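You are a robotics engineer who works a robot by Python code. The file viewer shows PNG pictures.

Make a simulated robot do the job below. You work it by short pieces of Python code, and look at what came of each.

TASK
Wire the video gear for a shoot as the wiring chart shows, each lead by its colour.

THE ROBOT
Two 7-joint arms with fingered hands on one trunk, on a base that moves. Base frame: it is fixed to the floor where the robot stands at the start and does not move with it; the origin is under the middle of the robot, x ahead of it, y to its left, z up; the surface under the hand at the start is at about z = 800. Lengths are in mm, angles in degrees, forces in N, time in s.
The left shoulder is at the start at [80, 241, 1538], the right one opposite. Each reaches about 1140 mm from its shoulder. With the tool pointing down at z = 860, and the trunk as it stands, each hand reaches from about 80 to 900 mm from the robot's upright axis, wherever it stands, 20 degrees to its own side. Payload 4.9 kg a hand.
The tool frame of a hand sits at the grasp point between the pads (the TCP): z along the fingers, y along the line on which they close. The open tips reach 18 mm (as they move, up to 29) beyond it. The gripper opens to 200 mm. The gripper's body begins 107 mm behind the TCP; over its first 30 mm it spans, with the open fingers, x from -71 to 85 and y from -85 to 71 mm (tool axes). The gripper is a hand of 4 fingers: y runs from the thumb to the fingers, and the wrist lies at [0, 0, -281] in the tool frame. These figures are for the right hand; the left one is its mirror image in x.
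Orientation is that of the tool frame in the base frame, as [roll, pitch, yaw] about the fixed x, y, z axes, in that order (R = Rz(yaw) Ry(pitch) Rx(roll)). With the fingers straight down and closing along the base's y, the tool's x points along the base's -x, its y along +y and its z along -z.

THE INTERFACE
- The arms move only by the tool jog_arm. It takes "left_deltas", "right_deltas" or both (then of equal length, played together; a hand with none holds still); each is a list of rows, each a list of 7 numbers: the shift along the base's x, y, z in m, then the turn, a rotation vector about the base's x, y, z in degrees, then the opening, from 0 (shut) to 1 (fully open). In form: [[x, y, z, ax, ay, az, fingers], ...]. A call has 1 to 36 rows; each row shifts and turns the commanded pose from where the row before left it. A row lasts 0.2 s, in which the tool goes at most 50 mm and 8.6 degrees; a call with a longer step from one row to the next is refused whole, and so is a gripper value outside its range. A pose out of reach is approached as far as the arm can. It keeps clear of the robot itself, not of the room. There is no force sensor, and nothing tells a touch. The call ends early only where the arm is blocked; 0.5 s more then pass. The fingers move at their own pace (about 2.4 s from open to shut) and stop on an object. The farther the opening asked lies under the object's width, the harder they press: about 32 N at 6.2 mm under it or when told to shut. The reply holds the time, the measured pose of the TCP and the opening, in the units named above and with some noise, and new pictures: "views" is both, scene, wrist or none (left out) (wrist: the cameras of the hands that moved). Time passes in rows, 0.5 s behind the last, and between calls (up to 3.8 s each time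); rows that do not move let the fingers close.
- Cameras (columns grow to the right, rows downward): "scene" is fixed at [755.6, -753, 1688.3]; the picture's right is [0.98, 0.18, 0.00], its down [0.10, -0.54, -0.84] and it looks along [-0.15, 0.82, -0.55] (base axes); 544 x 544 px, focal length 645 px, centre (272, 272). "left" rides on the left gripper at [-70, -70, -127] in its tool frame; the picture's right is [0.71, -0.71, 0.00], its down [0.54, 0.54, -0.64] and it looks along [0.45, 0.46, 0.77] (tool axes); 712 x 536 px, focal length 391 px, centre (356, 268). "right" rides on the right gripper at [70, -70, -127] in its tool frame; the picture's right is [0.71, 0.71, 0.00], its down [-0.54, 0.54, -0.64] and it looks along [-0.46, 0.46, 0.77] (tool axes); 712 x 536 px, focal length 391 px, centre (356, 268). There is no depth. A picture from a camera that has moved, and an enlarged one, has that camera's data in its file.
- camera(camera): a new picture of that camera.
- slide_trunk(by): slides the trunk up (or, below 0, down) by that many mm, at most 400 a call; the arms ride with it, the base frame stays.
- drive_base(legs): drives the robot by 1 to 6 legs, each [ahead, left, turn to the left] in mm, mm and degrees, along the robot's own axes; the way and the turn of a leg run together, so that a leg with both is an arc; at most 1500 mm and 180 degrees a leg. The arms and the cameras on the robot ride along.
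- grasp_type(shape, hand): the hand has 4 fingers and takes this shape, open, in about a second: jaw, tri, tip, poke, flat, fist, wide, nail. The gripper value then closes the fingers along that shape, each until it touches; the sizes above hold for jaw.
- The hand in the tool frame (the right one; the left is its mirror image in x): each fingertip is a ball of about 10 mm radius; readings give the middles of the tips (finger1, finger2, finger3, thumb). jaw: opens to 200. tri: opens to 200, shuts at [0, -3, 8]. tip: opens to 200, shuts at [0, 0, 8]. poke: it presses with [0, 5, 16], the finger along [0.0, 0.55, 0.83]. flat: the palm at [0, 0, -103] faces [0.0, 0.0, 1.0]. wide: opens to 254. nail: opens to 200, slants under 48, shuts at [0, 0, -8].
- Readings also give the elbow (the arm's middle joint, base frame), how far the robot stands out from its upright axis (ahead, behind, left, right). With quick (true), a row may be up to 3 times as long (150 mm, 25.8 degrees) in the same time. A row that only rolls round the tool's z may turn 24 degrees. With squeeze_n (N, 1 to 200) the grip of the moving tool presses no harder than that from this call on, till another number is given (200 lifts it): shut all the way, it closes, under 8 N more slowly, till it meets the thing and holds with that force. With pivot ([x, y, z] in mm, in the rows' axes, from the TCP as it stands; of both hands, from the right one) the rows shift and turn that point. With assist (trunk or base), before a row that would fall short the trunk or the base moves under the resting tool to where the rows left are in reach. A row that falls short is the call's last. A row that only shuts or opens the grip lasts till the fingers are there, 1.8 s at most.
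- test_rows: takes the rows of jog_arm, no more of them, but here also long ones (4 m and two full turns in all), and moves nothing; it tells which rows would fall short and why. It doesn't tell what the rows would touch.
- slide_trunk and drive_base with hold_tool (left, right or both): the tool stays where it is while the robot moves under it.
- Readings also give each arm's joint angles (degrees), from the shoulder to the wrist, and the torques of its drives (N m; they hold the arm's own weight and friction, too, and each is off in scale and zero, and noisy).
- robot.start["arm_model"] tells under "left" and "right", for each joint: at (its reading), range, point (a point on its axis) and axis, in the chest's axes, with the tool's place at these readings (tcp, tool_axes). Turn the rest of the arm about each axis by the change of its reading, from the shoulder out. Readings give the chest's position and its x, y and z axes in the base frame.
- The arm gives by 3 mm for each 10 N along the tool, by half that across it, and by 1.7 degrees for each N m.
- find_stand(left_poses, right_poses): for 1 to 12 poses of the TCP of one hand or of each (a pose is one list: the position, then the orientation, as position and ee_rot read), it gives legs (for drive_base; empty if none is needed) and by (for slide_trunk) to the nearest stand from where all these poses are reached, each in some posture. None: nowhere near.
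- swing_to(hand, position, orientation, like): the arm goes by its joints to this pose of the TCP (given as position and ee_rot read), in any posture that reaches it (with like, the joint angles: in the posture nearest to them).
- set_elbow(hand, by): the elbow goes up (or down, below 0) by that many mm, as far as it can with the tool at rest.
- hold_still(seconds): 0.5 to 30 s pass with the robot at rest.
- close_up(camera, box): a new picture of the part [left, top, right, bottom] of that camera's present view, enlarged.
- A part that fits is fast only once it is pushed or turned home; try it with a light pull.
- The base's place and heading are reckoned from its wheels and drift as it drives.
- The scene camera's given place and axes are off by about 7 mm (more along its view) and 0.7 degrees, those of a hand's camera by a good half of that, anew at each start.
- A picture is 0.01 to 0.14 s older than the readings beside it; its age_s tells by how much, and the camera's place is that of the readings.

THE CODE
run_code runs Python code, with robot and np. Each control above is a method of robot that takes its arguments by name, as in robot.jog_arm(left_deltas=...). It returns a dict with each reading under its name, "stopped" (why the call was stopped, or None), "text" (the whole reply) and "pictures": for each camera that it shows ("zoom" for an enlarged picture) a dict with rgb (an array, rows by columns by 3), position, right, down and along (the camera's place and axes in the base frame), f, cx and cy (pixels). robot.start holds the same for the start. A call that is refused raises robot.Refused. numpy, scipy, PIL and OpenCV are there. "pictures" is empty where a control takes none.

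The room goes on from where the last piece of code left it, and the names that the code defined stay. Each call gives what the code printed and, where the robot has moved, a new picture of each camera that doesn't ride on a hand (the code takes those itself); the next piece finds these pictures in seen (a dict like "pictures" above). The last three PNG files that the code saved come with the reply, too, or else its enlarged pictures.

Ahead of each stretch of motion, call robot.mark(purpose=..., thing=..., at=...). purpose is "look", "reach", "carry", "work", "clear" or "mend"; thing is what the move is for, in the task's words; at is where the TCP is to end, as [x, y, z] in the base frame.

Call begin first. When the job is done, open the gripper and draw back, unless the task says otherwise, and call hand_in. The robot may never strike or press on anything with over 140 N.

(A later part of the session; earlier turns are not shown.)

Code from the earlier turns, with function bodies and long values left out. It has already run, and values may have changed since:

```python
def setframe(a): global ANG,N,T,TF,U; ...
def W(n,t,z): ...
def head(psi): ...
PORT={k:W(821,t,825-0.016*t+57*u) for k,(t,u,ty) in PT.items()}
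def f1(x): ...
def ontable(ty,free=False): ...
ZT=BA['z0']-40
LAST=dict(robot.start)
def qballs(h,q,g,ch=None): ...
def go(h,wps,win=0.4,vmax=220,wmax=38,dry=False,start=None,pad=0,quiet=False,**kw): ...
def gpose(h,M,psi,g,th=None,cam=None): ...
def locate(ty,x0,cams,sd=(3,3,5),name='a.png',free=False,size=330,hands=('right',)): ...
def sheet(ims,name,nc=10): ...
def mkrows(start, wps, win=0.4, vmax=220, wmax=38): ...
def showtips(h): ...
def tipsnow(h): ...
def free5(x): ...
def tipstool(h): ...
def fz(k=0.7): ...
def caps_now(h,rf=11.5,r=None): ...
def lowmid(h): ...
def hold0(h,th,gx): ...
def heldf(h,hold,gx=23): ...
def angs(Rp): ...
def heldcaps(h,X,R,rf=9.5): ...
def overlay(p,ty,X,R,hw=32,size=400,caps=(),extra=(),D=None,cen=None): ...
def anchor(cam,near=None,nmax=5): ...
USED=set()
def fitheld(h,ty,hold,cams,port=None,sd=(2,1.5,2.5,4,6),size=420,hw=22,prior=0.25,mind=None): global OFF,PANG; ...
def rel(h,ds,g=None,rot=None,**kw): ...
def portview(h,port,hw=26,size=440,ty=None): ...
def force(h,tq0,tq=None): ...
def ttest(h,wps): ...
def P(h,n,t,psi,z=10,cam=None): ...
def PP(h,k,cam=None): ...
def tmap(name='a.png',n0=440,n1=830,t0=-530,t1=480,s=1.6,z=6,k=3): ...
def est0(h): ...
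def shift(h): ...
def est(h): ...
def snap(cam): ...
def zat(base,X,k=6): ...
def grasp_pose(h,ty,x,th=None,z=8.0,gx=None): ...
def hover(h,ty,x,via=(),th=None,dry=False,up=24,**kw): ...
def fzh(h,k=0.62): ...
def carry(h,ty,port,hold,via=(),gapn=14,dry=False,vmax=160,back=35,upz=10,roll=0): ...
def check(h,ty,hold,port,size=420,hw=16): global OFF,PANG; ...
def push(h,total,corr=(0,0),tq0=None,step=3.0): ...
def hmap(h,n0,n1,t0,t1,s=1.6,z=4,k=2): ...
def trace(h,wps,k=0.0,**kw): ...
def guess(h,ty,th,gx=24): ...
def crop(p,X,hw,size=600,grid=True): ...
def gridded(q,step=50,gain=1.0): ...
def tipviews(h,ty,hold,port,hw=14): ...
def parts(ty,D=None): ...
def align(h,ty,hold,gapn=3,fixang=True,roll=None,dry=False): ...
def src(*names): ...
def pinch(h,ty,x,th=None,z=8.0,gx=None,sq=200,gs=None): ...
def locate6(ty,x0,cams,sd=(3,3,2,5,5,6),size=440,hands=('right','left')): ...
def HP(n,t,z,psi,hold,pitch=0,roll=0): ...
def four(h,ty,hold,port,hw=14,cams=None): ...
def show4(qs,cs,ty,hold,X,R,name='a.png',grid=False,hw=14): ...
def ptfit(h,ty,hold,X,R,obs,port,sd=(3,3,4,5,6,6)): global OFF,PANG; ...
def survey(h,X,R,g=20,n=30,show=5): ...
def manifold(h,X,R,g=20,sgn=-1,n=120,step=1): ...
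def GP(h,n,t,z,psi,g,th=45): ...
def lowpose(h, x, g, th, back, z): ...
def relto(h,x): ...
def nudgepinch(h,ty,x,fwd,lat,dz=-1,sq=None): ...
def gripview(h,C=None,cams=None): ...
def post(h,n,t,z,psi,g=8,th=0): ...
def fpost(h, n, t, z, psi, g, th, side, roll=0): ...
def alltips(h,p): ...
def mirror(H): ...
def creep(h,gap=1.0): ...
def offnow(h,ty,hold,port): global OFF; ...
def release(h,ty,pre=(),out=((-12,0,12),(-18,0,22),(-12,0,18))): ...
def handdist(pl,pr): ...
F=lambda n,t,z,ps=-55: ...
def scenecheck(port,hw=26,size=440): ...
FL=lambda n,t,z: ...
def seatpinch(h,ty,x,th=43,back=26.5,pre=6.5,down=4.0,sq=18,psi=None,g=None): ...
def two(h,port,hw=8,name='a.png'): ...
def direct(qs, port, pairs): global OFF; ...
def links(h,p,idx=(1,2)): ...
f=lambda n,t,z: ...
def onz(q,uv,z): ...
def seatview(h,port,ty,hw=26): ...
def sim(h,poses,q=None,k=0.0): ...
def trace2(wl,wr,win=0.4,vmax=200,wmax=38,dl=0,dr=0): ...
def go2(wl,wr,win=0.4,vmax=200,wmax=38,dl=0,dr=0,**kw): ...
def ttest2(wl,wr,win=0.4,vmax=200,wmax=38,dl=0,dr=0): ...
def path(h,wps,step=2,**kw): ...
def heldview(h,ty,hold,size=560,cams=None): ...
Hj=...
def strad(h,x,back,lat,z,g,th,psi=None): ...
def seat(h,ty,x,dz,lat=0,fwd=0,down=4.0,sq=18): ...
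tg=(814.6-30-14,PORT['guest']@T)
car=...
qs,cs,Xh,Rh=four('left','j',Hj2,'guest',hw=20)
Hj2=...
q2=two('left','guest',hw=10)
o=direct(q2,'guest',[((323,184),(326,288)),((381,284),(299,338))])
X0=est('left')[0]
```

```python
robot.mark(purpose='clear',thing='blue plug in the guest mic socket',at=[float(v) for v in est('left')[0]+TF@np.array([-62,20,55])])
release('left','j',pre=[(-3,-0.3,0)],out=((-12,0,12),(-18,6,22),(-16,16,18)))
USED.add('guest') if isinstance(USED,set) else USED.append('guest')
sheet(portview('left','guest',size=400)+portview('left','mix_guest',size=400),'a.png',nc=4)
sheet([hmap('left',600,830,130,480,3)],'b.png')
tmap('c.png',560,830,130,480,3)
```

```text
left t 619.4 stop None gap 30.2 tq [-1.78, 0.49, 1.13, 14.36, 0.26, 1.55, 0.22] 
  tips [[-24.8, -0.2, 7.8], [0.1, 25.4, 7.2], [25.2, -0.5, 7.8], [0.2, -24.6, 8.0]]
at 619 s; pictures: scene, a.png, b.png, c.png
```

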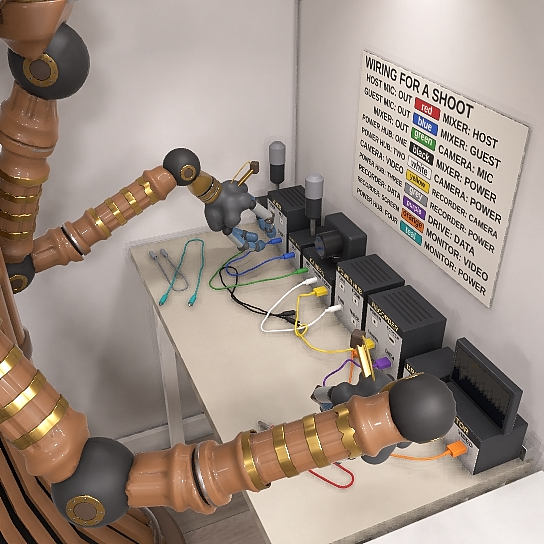

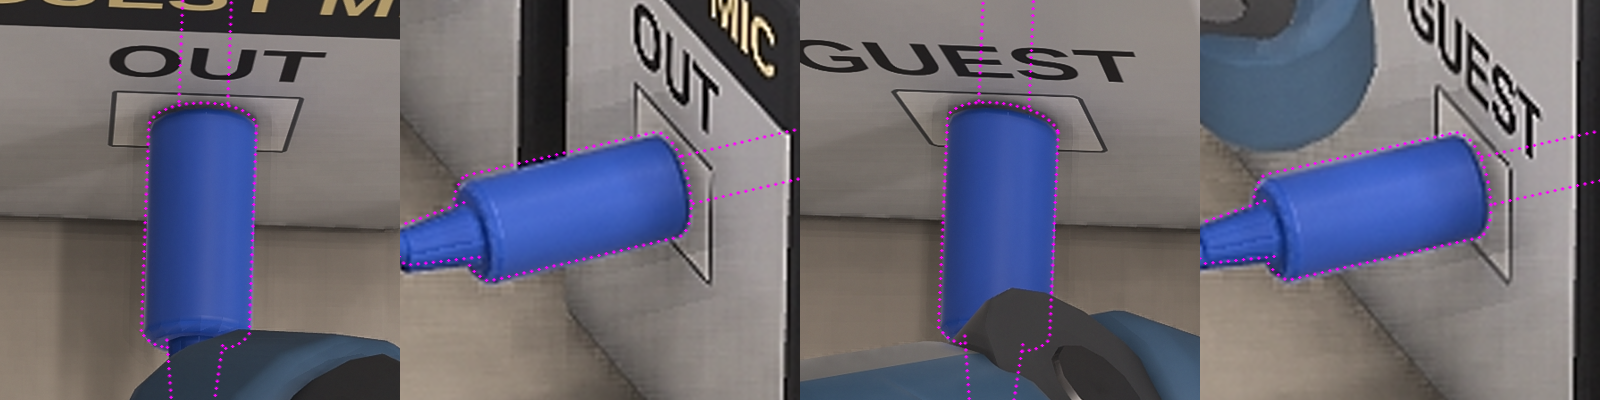

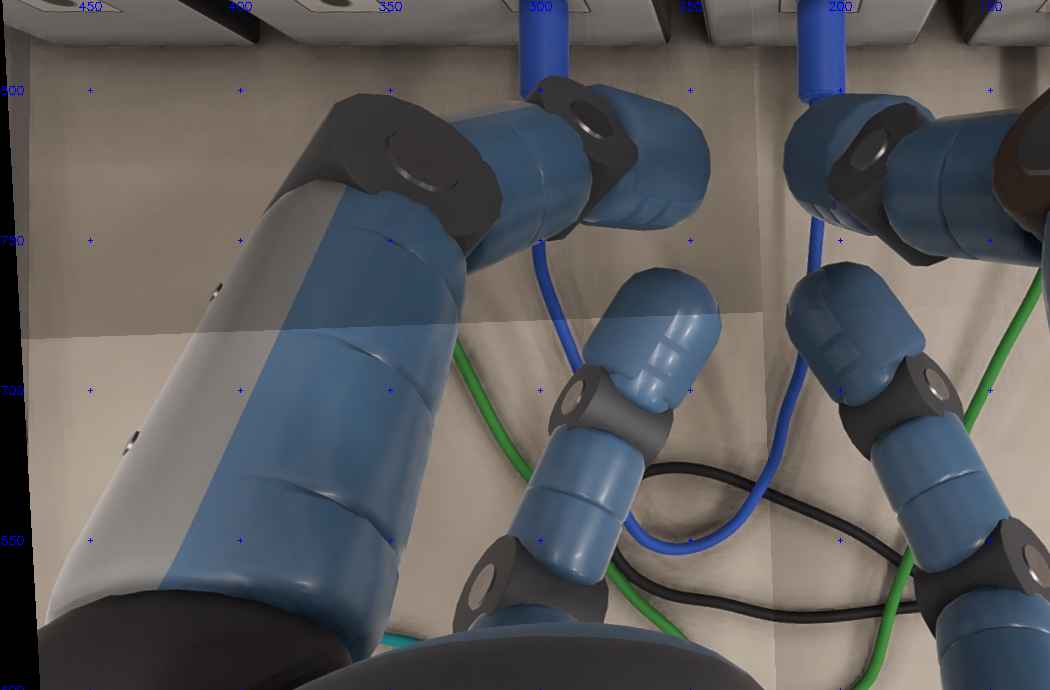

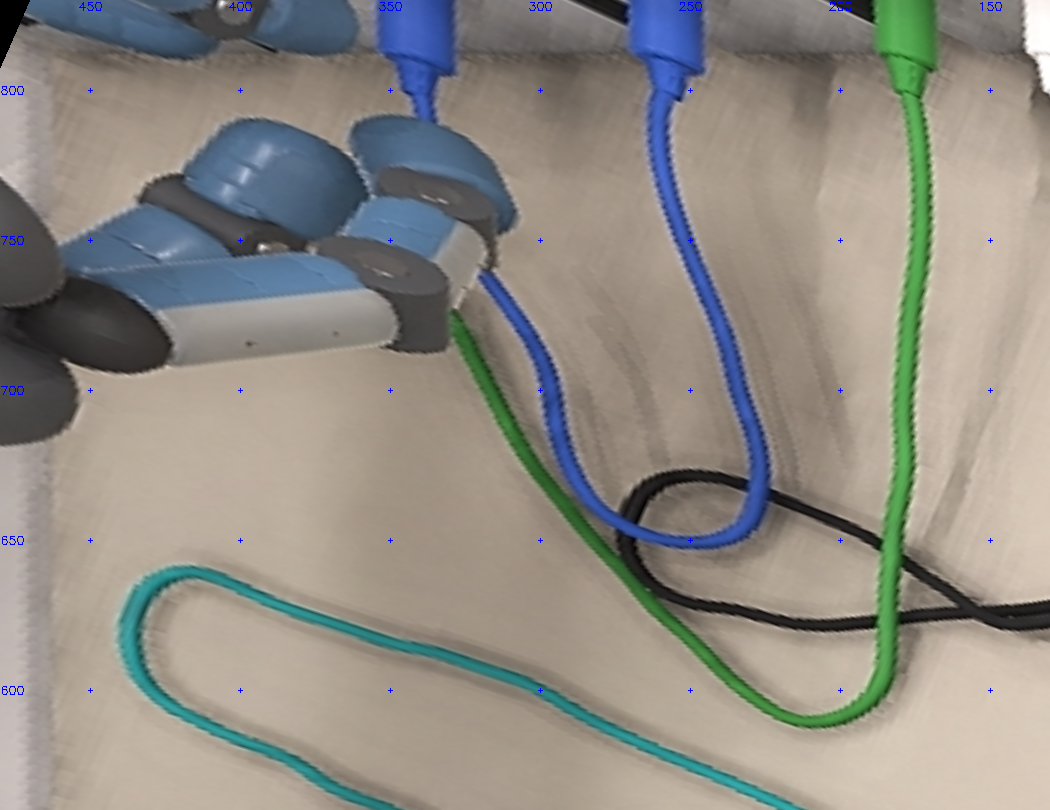

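```python
xG=np.array([758,340,13.]);hov=lowpose('left',xG,29,42,33,58)
path('left',[hov+(110,),lowpose('left',xG,29,42,26,8)+(60,)],step=3)
robot.mark(purpose='reach',thing='free plug of the green lead',at=[float(v) for v in lowpose('left',xG,29,42,26,8)[0]])
go('left',[GP('left',722,300,85,8,29,42)+(130,),hov+(100,)],win=0.3)
sheet([hmap('left',640,830,240,440,4.5)],'b.png')
```

```text
[ 13. -25.  36. 136.  18. -73. 131.] 0 elb [157. 170. 989.] wr [ 547.  221. 1121.] (58, 'finger', 'mixer')
[ 14. -25.  38. 133.  19. -71. 131.] 0 elb [158. 166. 988.] wr [ 547.  247. 1107.] (54, 'finger', 'mixer')
[ 16. -23.  42. 128.  19. -68. 130.] 0 elb [167. 160. 984.] wr [ 550.  285. 1087.] (51, 'finger', 'row')
[ 16. -23.  41. 124.  19. -64. 130.] 0 elb [168. 159. 984.] wr [ 554.  293. 1056.] (47, 'finger', 'row')
[ 16. -23.  41. 121.  19. -61. 130.] 0 elb [168. 159. 984.] wr [ 557.  294. 1034.] (44, 'finger', 'row')
['every row is in reach'] 12
left t 621.2 stop None gap 29.8 q [ 17. -23.  43. 128.  20. -68. 130.] elb [169. 160. 984.] tq [-0.98, 0.26, 2.12, 15.04, 0.33, 1.79, 0.19]
  err [0.8, 2.7, 0.0] [-0.1  0.3 -0.1]
at 621 s; pictures: scene, b.png
```

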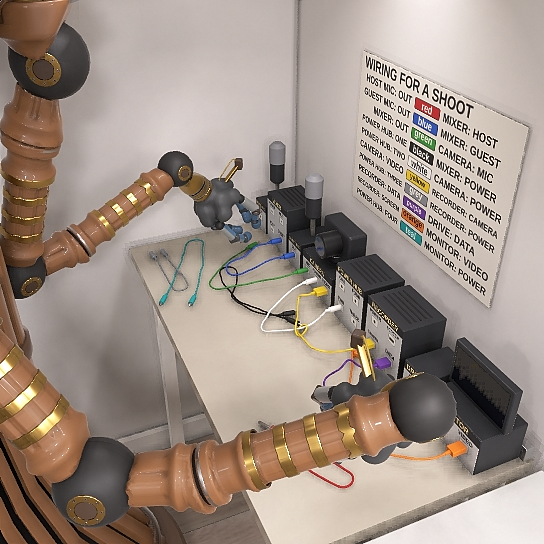

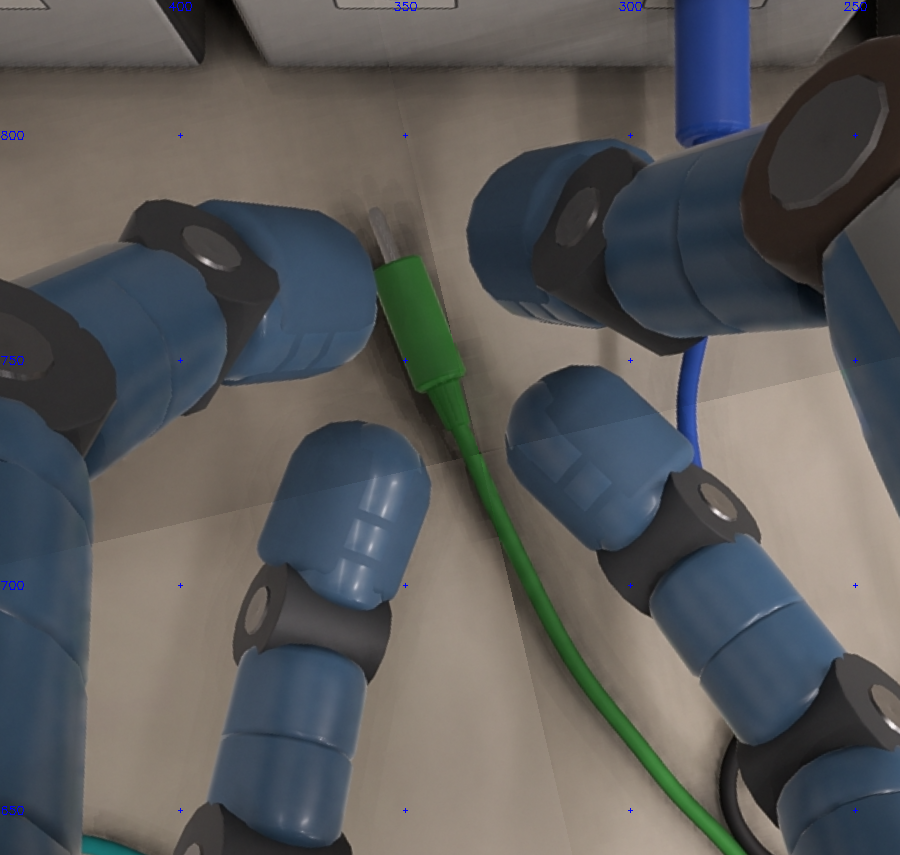

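```python
xG,ims=locate('m',(771,352,21),['left','scene'],hands=('left',),size=400,name=None)
p=gpose('left',W(xG[0],xG[1],ZT+8)-26*head(xG[2]),xG[2]-2,29,42);print(ttest('left',[p]),links('left',p))
ims+=seatpinch('left','m',xG,th=42,back=26,psi=xG[2]-2)
sheet(ims,'a.png',nc=2)
```

```text
plug [770.4, 351.9, 21.5] 0.72
['every row is in reach'] [[[740, 359, 8], [715, 362, 16], [679, 364, 33], [642, 347, 83]], [[752, 326, 8], [734, 307, 16], [708, 284, 33], [668, 274, 83]]]
  down [[-26.4, 16.5, 10.5], [-27.6, -17.6, 10.7]] [-1.81, 1.97, 0.46, 12.7, 0.43, 1.02, 0.16]
left t 624.3 stop None gap 15.5 tq [-1.32, 3.0, 1.74, 14.35, 0.28, 1.45, 0.08] 
  tips [[-8.6, -0.7, 4.0], [-3.8, 12.3, 5.1], [11.7, -3.6, 5.5], [0.0, -11.8, 4.4]]
  shut [[-19.7, 8.9, 12.3], [-20.0, -13.3, 12.4]]
at 626 s; pictures: scene, a.png
```

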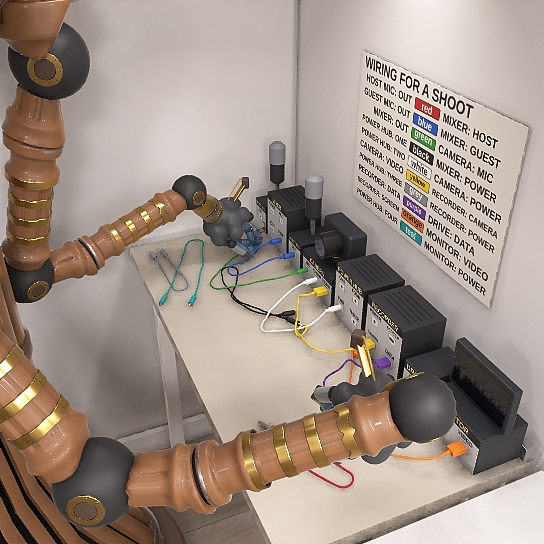

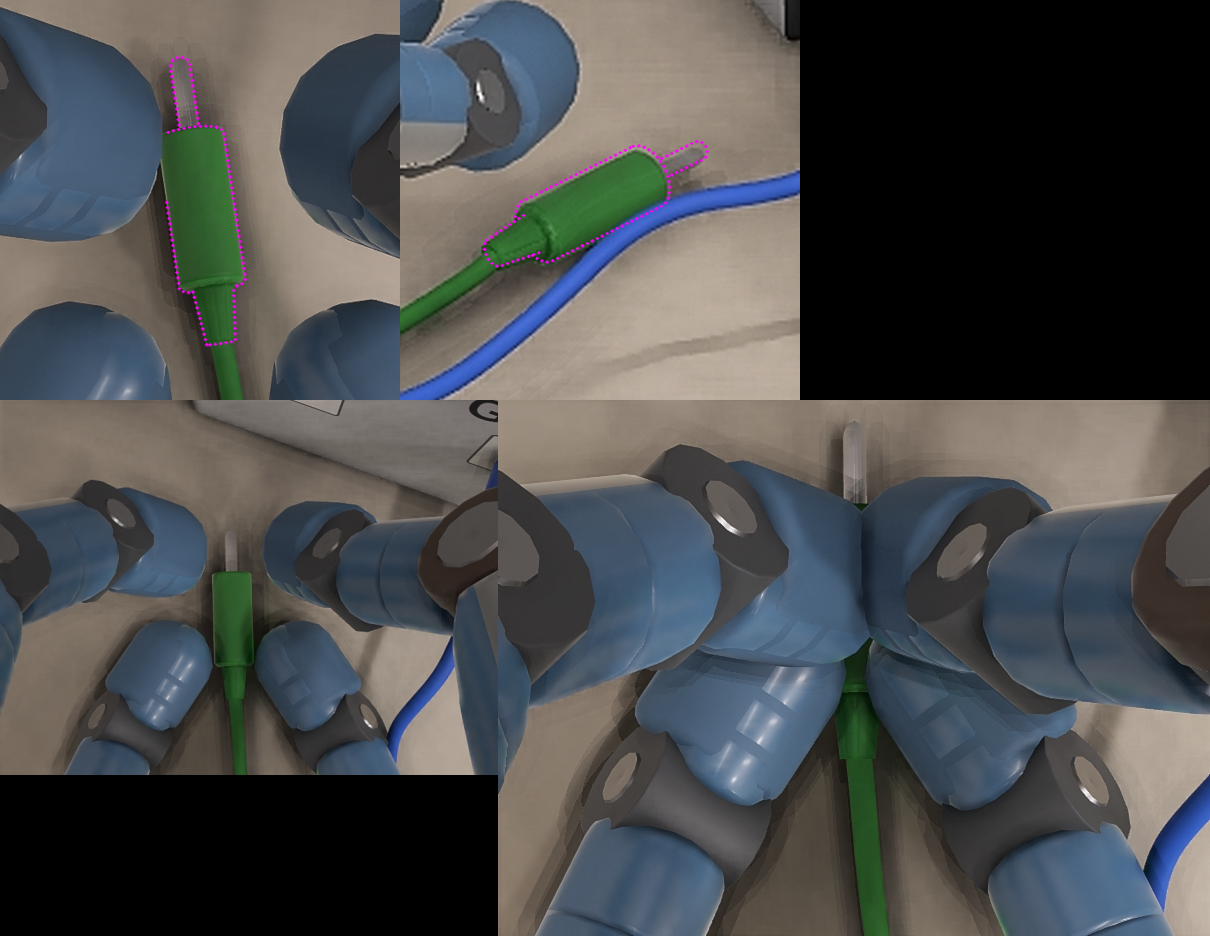

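```python
X,R=est('left');Xp,Rp=ontable('m',False)(list(xG));Xp=Xp-2*np.cross(U,head(xG[2]))+3*head(xG[2])
Hg=(R.T@(Xp-X),R.T@Rp);tg=(814.6-14-13,PORT['mix_out']@T)
robot.mark(purpose='carry',thing='green lead plug to the mixer out socket',at=[float(v) for v in HP(tg[0],tg[1],95,0,Hg)[0]])
go('left',[HP(772,351,36,19,Hg)+(6,45)],win=0.3,quiet=True);showtips('left')
heldview('left','m',Hg)
```

```text
tips [[-9.1, -0.1, 3.1], [-3.8, 12.3, 5.1], [11.7, -3.6, 5.5], [0.0, -11.8, 4.4]] 
  in table frame [[756.6, 352.2, 52.8], [747.5, 354.6, 43.0], [754.5, 333.6, 42.9], [763.1, 338.8, 53.1]]
at 632 s; pictures: scene, a.png
```

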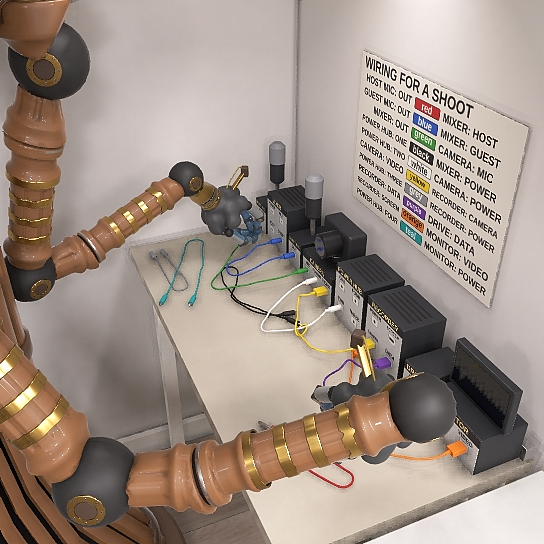

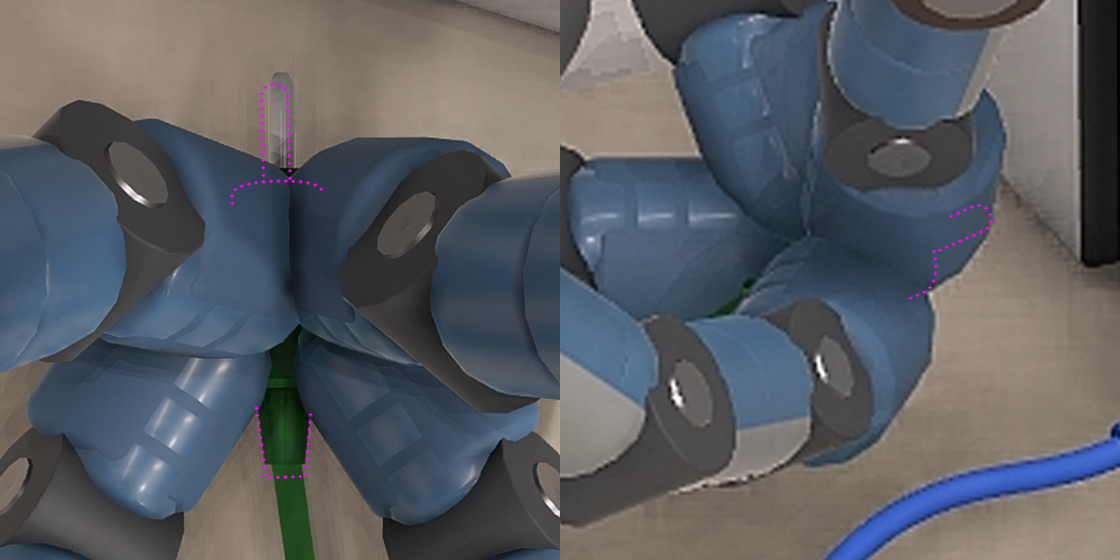

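```python
Hg=(Hg[0]+Hg[1]@np.array([1.8,-0.3,0]),Hg[1])
car=[HP(775,335,80,10,Hg)+(6,90),HP(780,tg[1]+3,97,0,Hg)+(6,90),HP(tg[0],tg[1],95,0,Hg)+(6,50)]
print(ttest('left',car))
go('left',car,win=0.3)
qs,cs,Xh,Rh=four('left','m',Hg,'mix_out');show4(qs,cs,'m',Hg,Xh,Rh,grid=True)
```

```text
['every row is in reach']
left t 636.7 stop None gap 15.5 q [ 12. -19.  49. 129.  30. -75. 116.] elb [201. 163. 977.] tq [-0.41, 1.86, 1.76, 14.54, 0.71, 1.53, 0.09]
  err [-0.7, 1.0, 0.5] [-0.3 -0.4  0. ]
at 642 s; pictures: scene, a.png
```

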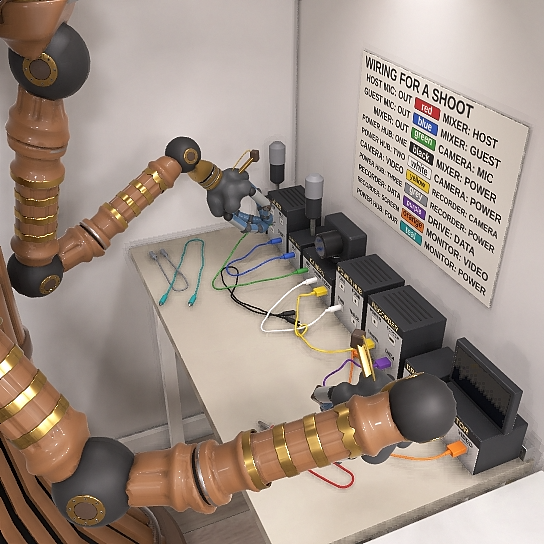

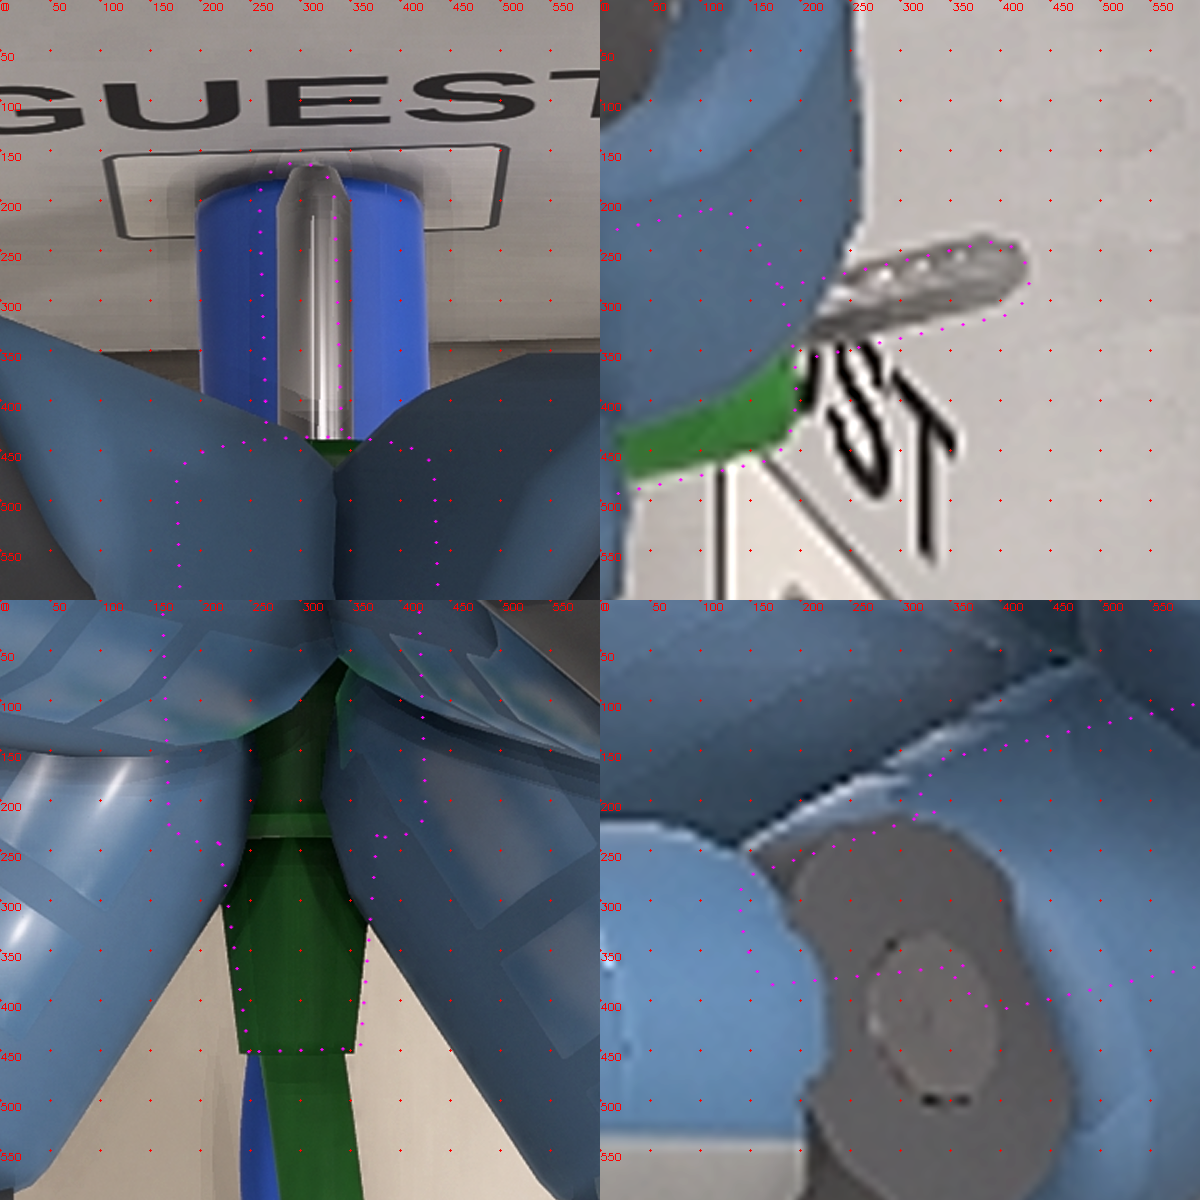

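```python
Hg=ptfit('left','m',Hg,Xh,Rh,[(qs[0],(14,0,0),(314,166),4),(qs[0],[(0,0,0),(14,0,0)],(316,410),3),(qs[1],(14,0,0),(427,262),4),(qs[1],[(0,0,0),(14,0,0)],(250,297),3),(qs[1],[(0,-3.3,-5.0),(-28,-3.3,-5.0)],(30,477),4),(qs[2],(-37.6,0,0),(297,452),5)],'mix_out')
align('left','m',Hg,3)
offnow('left','m',Hg,'mix_out')
q2=two('left','mix_out',hw=8)
```

```text
x [-0.3, 0.0, 0.9, -1.4, 0.4, 0.1] res [0.1, -0.0, -0.1, -0.7, -0.2, -0.3, -0.2, -0.0, -0.7] sd [0.1, 0.2, 0.4, 0.3, 0.8, 6.0] 
tip-port [-15.0, -0.4, 1.5] [-1.3, 0.8, -0.2]
  off [-2.1  0.1 -0.3] [-0.2, 0.0, 0.1] 0 q [11.1, -16.3, 49.0, 127.9, 27.6, -76.5, 116.9]
at 650 s; pictures: scene, a.png
```

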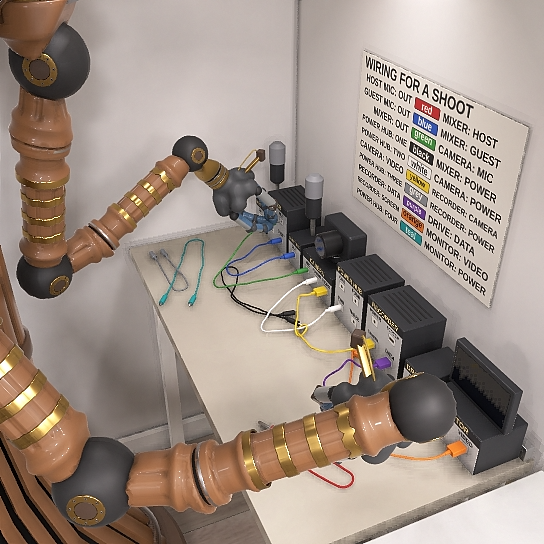

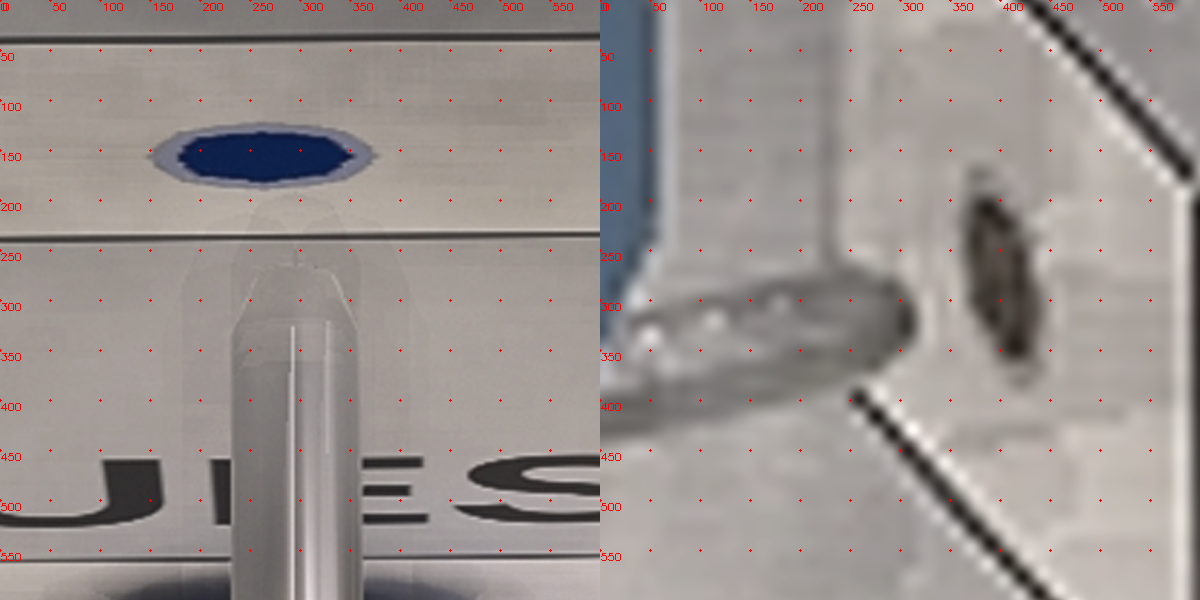

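```python
o=direct(q2,'mix_out',[((265,156),(293,272)),((400,277),(305,320))])
robot.mark(purpose='work',thing='push the green plug into the mixer out socket',at=[float(v) for v in est('left')[0]+N*18])
TQ0=LAST['left_joint torques'];X0=est('left')[0]
push('left',-o[0]+14+5.5,corr=(-o[1],-o[2]))
print(f1((est('left')[0]-X0)@TF))
seatview('left','mix_out','m')
```

```text
tip-hole [-3.1 -0.7 -0.3] res [-0.2, 0.7, 0.7, -0.2] sd/3px [0.1 0.1 0.1]
left t 654.2 stop None gap 15.6 tq [-3.98, 11.82, -0.89, 15.65, 1.41, 4.47, 0.04] 
  tips [[-9.1, -0.1, 3.1], [-3.1, 13.2, 6.4], [13.1, -3.8, 5.1], [-0.4, -11.7, 4.5]]
  force [14.7, 0.2, -0.9]
[19.4, 0.5, 1.9]
at 658 s; pictures: scene, a.png
```

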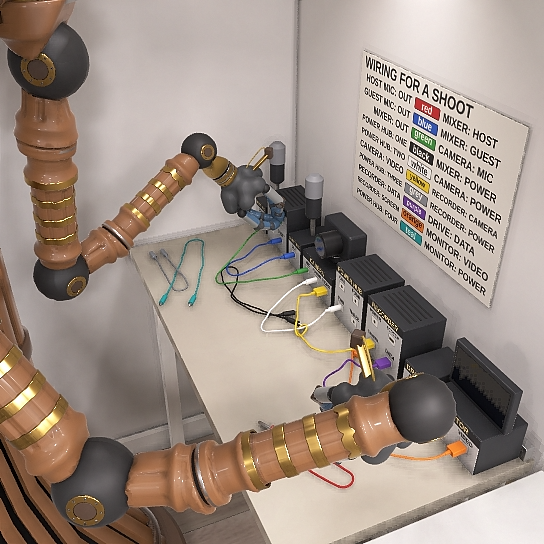

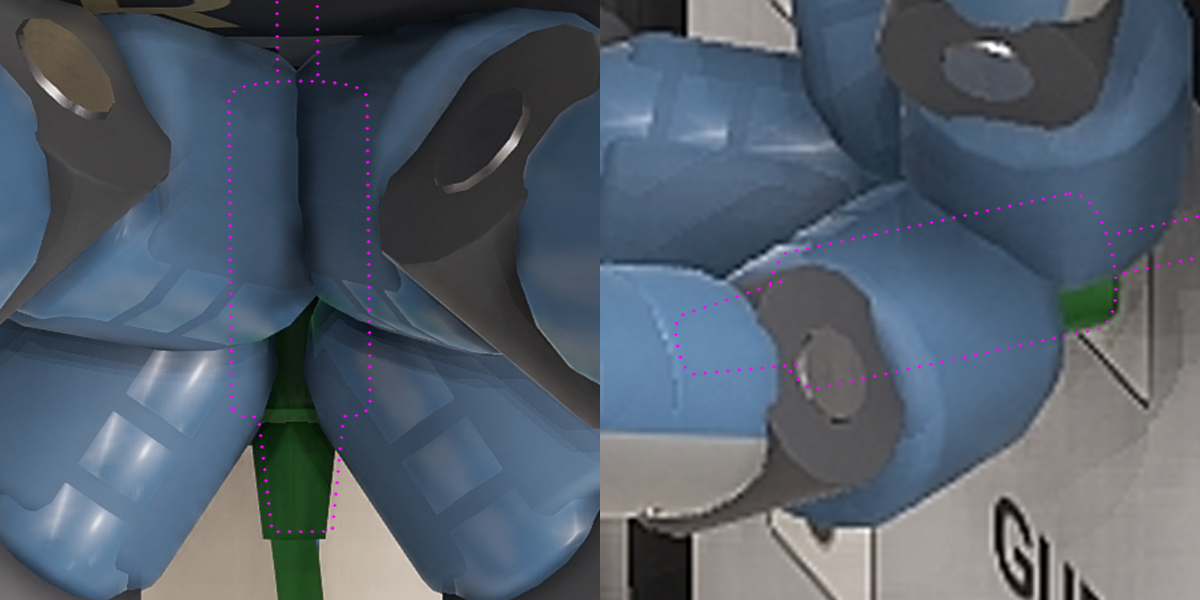

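```python
robot.mark(purpose='clear',thing='green plug in the mixer out socket',at=[float(v) for v in est('left')[0]+TF@np.array([-66,-15,40])])
release('left','m',pre=[(-3,0,-0.5)],out=((-12,0,12),(-20,-5,16),(-18,-10,10)))
USED.add('mix_out') if isinstance(USED,set) else USED.append('mix_out')
sheet(portview('left','mix_out',size=450),'a.png',nc=4)
sheet([hmap('right',450,680,-480,-200,3.5)],'b.png')
```

```text
left t 663.1 stop None gap 26.7 tq [-0.85, -0.13, 1.6, 14.2, 0.64, 1.53, 0.02] 
  tips [[-23.7, -0.3, 8.3], [-0.1, 23.4, 8.9], [22.8, -0.3, 7.5], [0.8, -23.7, 8.4]]
at 663 s; pictures: scene, a.png, b.png
```

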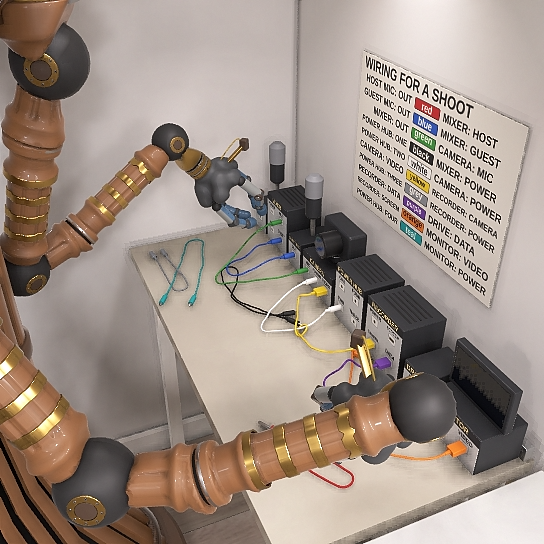

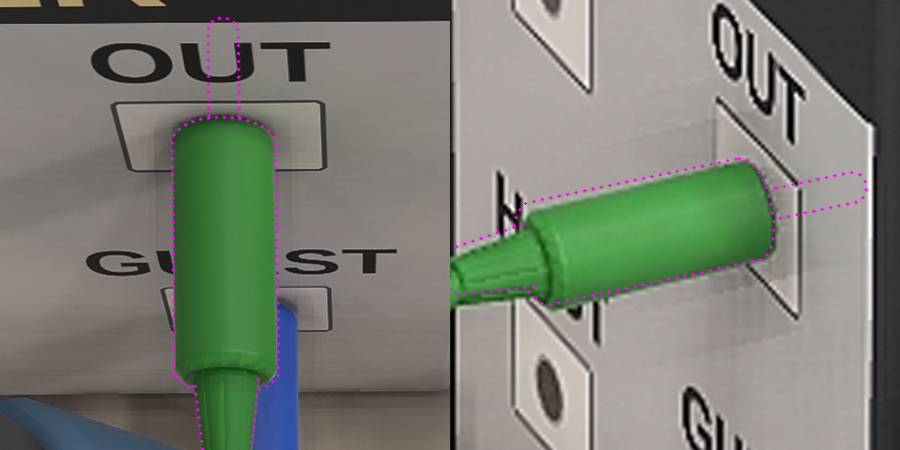

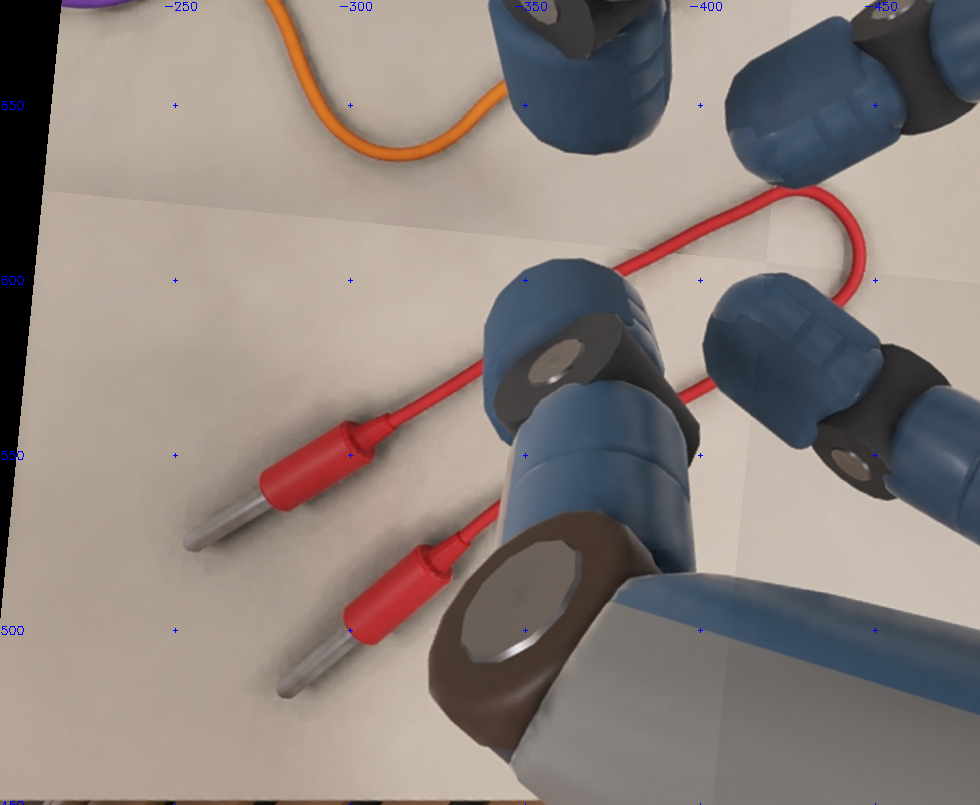

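```python
xR,_=locate('j',(540,-280,120),['right'],hands=('right',),size=400)
hovR=lowpose('right',xR,32,42,32,50);gR=lowpose('right',xR,32,42,26,8)
Hjr=mirror(Hj) if False else None
w=[GP('right',585,-360,90,108,32,42)+(130,),hovR+(110,),gR+(50,)]
path('right',w,step=3)
w2=w+[GP('right',556,-300,50,118,9,42)+(80,),GP('right',580,-220,75,60,9,42),GP('right',610,-130,60,5,9,42),GP('right',615,-90,14,-10,9,42)+(80,)]
path('right',w2,step=4)
for n,t,ps in ((615,-90,-10),(615,-90,-20),(630,-120,-10),(600,-60,-15)):
    p=GP('left',n,t,8,ps,32,42);print(n,t,ps,ttest('left',[GP('left',690,100,100,-10,32,42),GP('left',n,t,60,ps,32,42),p]))
```

```text
plug [540.5, -280.6, 121.4] 0.75
[   9.   28.  -22.   85.   57. -115.   49.] 0 elb [ 219. -464. 1031.] wr [ 594. -607. 1137.] (119, 'finger', 'cabinet')
[  13.   31.  -36.   82.   63. -115.   43.] 0 elb [ 225. -483. 1042.] wr [ 624. -562. 1124.] (128, 'finger', 'cabinet')
[  13.   33.  -47.   79.   66. -115.   35.] 0 elb [ 235. -484. 1048.] wr [ 647. -494. 1095.] (146, 'finger', 'cabinet')
[  11.   32.  -50.   77.   65. -114.   29.] 0 elb [ 236. -472. 1043.] wr [ 650. -459. 1063.] (142, 'palm', 'cabinet')
[  11.   31.  -51.   74.   64. -112.   27.] 0 elb [ 233. -467. 1040.] wr [ 648. -456. 1037.] (129, 'palm', 'cabinet')
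['every row is in reach'] 13
[   9.   28.  -22.   85.   57. -115.   49.] 0 elb [ 219. -464. 1031.] wr [ 594. -607. 1137.] (119, 'finger', 'cabinet')
[  14.   33.  -42.   81.   66. -115.   40.] 0 elb [ 230. -490. 1048.] wr [ 637. -536. 1116.] (135, 'finger', 'cabinet')
[  12.   32.  -50.   78.   65. -115.   30.] 0 elb [ 236. -473. 1044.] wr [ 650. -462. 1071.] (145, 'palm', 'cabinet')
[  11.   31.  -51.   75.   64. -112.   28.] 0 elb [ 232. -468. 1039.] wr [ 647. -458. 1043.] (131, 'palm', 'cabinet')
[  15.   25.  -47.   87.   62. -109.   45.] 0 elb [ 195. -451. 1015.] wr [ 605. -461. 1077.] (165, 'palm', 'cabinet')
[ 18.  11. -45. 104.  50. -98.  69.] 0 elb [ 124. -382.  975.] wr [ 521. -417. 1090.] (197, 'finger', 'rec/hub')
[ 15.  -2. -47. 116.  28. -83.  93.] 0 elb [  61. -300.  960.] wr [ 454. -321. 1092.] (194, 'finger', 'rec/hub')
[ 11.  -6. -58. 116.  -4. -71. 133.] 0 elb [  37. -268.  961.] wr [ 425. -188. 1083.] (184, 'finger', 'rec/hub')
[  71.   -2. -133.  106.  -25.  -72.  169.] 0 elb [  71. -273.  963.] wr [ 429.  -81. 1047.] (176, 'finger', 'row')
['every row is in reach'] 34
615 -90 -10 ['every row is in reach']
615 -90 -20 ['every row is in reach']
630 -120 -10 ['every row is in reach']
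600 -60 -15 ['every row is in reach']
at 663 s; pictures: scene, a.png
```

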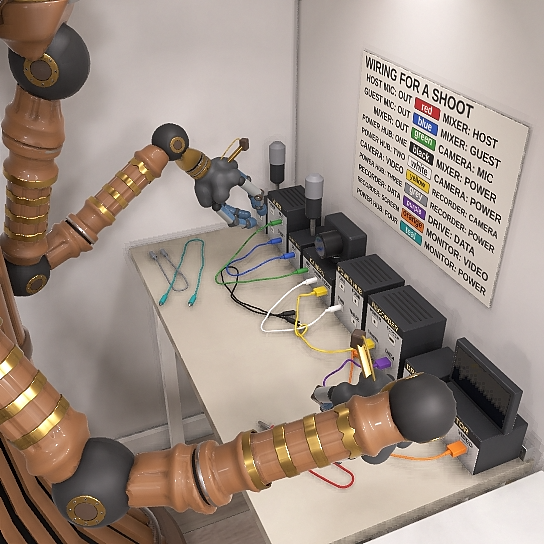

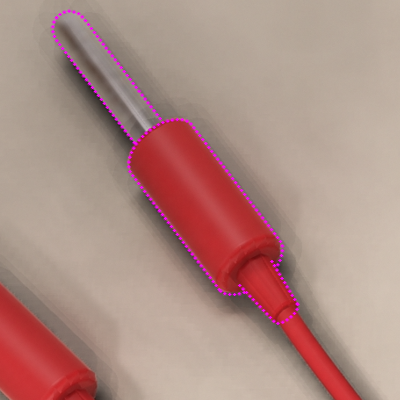

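```python
robot.mark(purpose='reach',thing='plug of the red lead',at=[float(v) for v in gR[0]])
go('right',w[:2])
xR,_=locate('j',xR,['right'],hands=('right',),size=600)
print(relto('right',xR))
```

```text
right t 665.8 stop None gap 30.4 q [  18.   36.  -62.   80.   74. -110.   34.] elb [ 237. -510. 1059.] tq [0.44, 27.36, 6.38, 14.6, 2.04, -0.11, 0.04]
  err [-1.1, 0.4, 0.3] [0.1 0.2 0.3]
plug [540.6, -280.9, 124.5] 0.64
[[-31.5, -16.4, 50.9], [-28.1, 19.8, 50.8]]
at 666 s; pictures: scene, a.png
```

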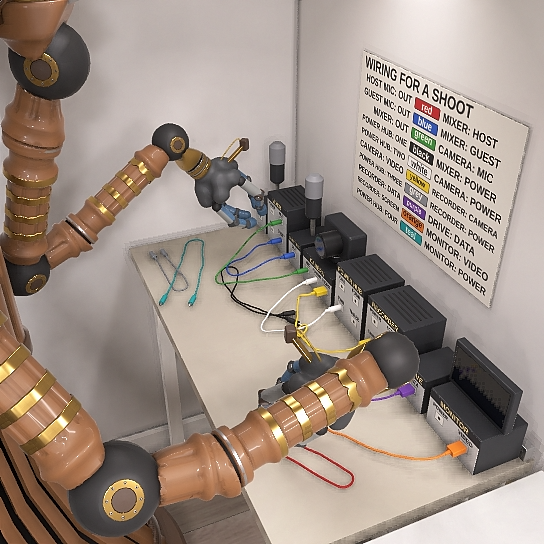

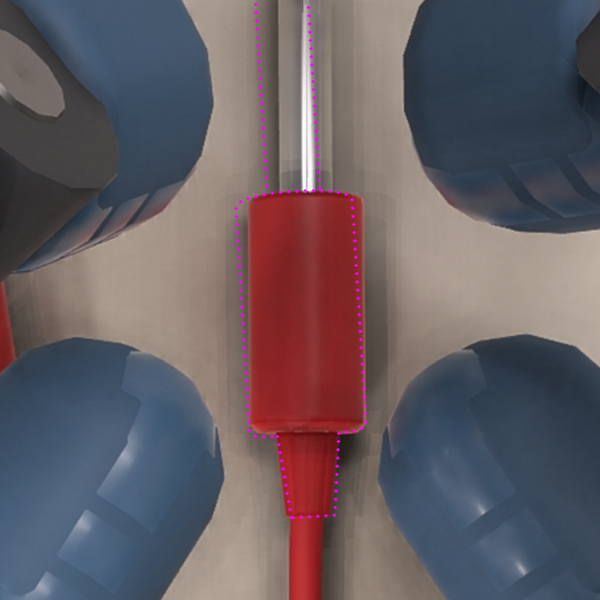

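```python
xR=np.array([541.8,-280.2,121.3])
ims=seatpinch('right','j',xR,th=42,back=26)
sheet(ims,'a.png',nc=2)
```

```text
down [[-26.6, -16.7, 10.8], [-27.3, 18.7, 10.8]] [0.42, 24.73, 5.16, 11.8, 0.46, 0.02, 0.02]
right t 668.6 stop None gap 17.7 tq [0.39, 27.37, 6.91, 13.95, 2.17, -0.22, -0.01] 
  tips [[8.3, -0.4, 2.2], [3.2, 14.6, 5.3], [-14.1, -3.4, 5.9], [-0.6, -10.7, 2.8]]
  shut [[-20.6, -11.0, 11.3], [-19.8, 14.0, 11.1]]
at 670 s; pictures: scene, a.png
```

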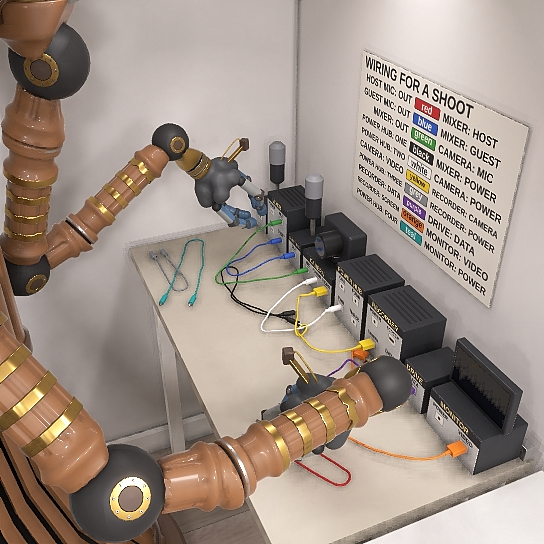

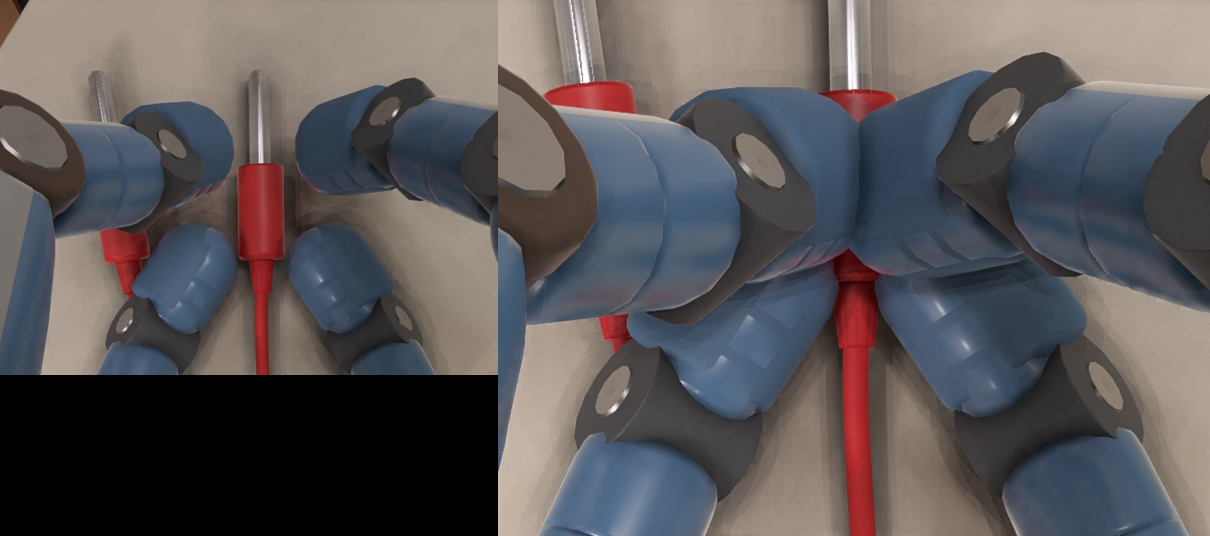

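```python
X,R=est('right');Xp,Rp=ontable('j',False)(list(xR));Xp=Xp+1.3*np.cross(U,head(xR[2]))+5*head(xR[2])
Hjr=(R.T@(Xp-X),R.T@Rp)
car=[HP(535,-262,42,118,Hjr)+(9,70),HP(530,-150,55,72,Hjr)+(9,150),HP(585,-85,45,15,Hjr)+(9,150),HP(650,-100,20,-8,Hjr)+(9,90),HP(657,-101,7.5,-8,Hjr)+(9,30)]
path('right',car,step=3)
rl,pl=mkrows(est('right')+(9,),car);A=qballs('left',np.array(LAST['left_joint angles']),27)
print(min(min((round(float(np.linalg.norm(x[0]-y[0])-x[1]-y[1])),x[2],y[2]) for x in A for y in qballs('right',s[0],9)) for s in sim('right',pl)[::3]))
```

```text
[  20.   39.  -72.   74.   77. -101.   30.] 0 elb [ 239. -523. 1072.] wr [ 646. -457. 1029.] (124, 'palm', 'cabinet')
[  22.   38.  -72.   80.   78. -102.   36.] 0 elb [ 228. -525. 1067.] wr [ 636. -451. 1054.] (145, 'palm', 'cabinet')
[ 30.  29. -73.  94.  71. -97.  54.] 0 elb [ 167. -498. 1024.] wr [ 573. -426. 1069.] (188, 'palm', 'cabinet')
[ 47.  12. -81. 109.  52. -95.  70.] 0 elb [  89. -399.  972.] wr [ 490. -373. 1075.] (225, 'forearm', 'cabinet')
[ 48. -20. -67. 117.  22. -96.  65.] 0 elb [  50. -167.  983.] wr [ 430. -306. 1075.] (245, 'finger', 'rec/hub')
[ 43. -35. -62. 120.   5. -78.  76.] 0 elb [  11.  -69. 1030.] wr [ 394. -224. 1071.] (239, 'finger', 'row')
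[ 44. -48. -64. 116. -13. -58.  90.] 0 elb [  -0.   10. 1096.] wr [ 388. -134. 1064.] (221, 'finger', 'rec/hub')
[ 54. -58. -65. 106. -30. -40. 103.] 0 elb [  55.   60. 1155.] wr [ 430.  -80. 1046.] (175, 'finger', 'row')
[ 58. -59. -64. 101. -34. -35. 106.] 0 elb [  79.   65. 1165.] wr [ 448.  -70. 1031.] (158, 'finger', 'row')
['every row is in reach'] 25
(29, 'upper', 'forearm')
at 673 s; pictures: scene
```

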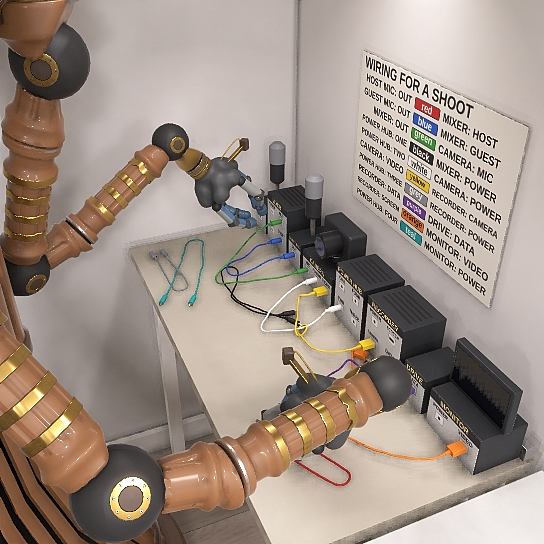

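```python
car=[HP(540,-262,42,118,Hjr)+(9,70),HP(545,-165,55,74,Hjr)+(9,150),HP(598,-112,45,18,Hjr)+(9,150),HP(654,-122,20,-6,Hjr)+(9,90),HP(660,-123,8,-6,Hjr)+(9,30)]
print(ttest('right',car))
robot.mark(purpose='carry',thing='red lead plug to where the left hand can take it',at=[float(v) for v in car[-1][0]])
go('right',car);showtips('right')
heldview('right','j',Hjr)
```

```text
['every row is in reach']
right t 682.3 stop None gap 18.0 q [ 44. -12. -95. 103. -28. -64. 157.] elb [  54. -210.  972.] tq [0.86, -8.2, -2.88, 20.04, -0.48, 0.98, 0.0]
  err [1.8, 1.1, -1.7] [-0.4 -0.2  0.1]
  tips [[8.3, -0.4, 2.2], [3.2, 14.6, 5.3], [-12.2, -4.2, 4.8], [-0.6, -10.7, 2.8]] 
  in table frame [[644.2, -125.3, 22.5], [635.0, -131.4, 10.7], [639.0, -107.5, 12.5], [646.8, -111.9, 22.6]]
at 685 s; pictures: scene, a.png
```

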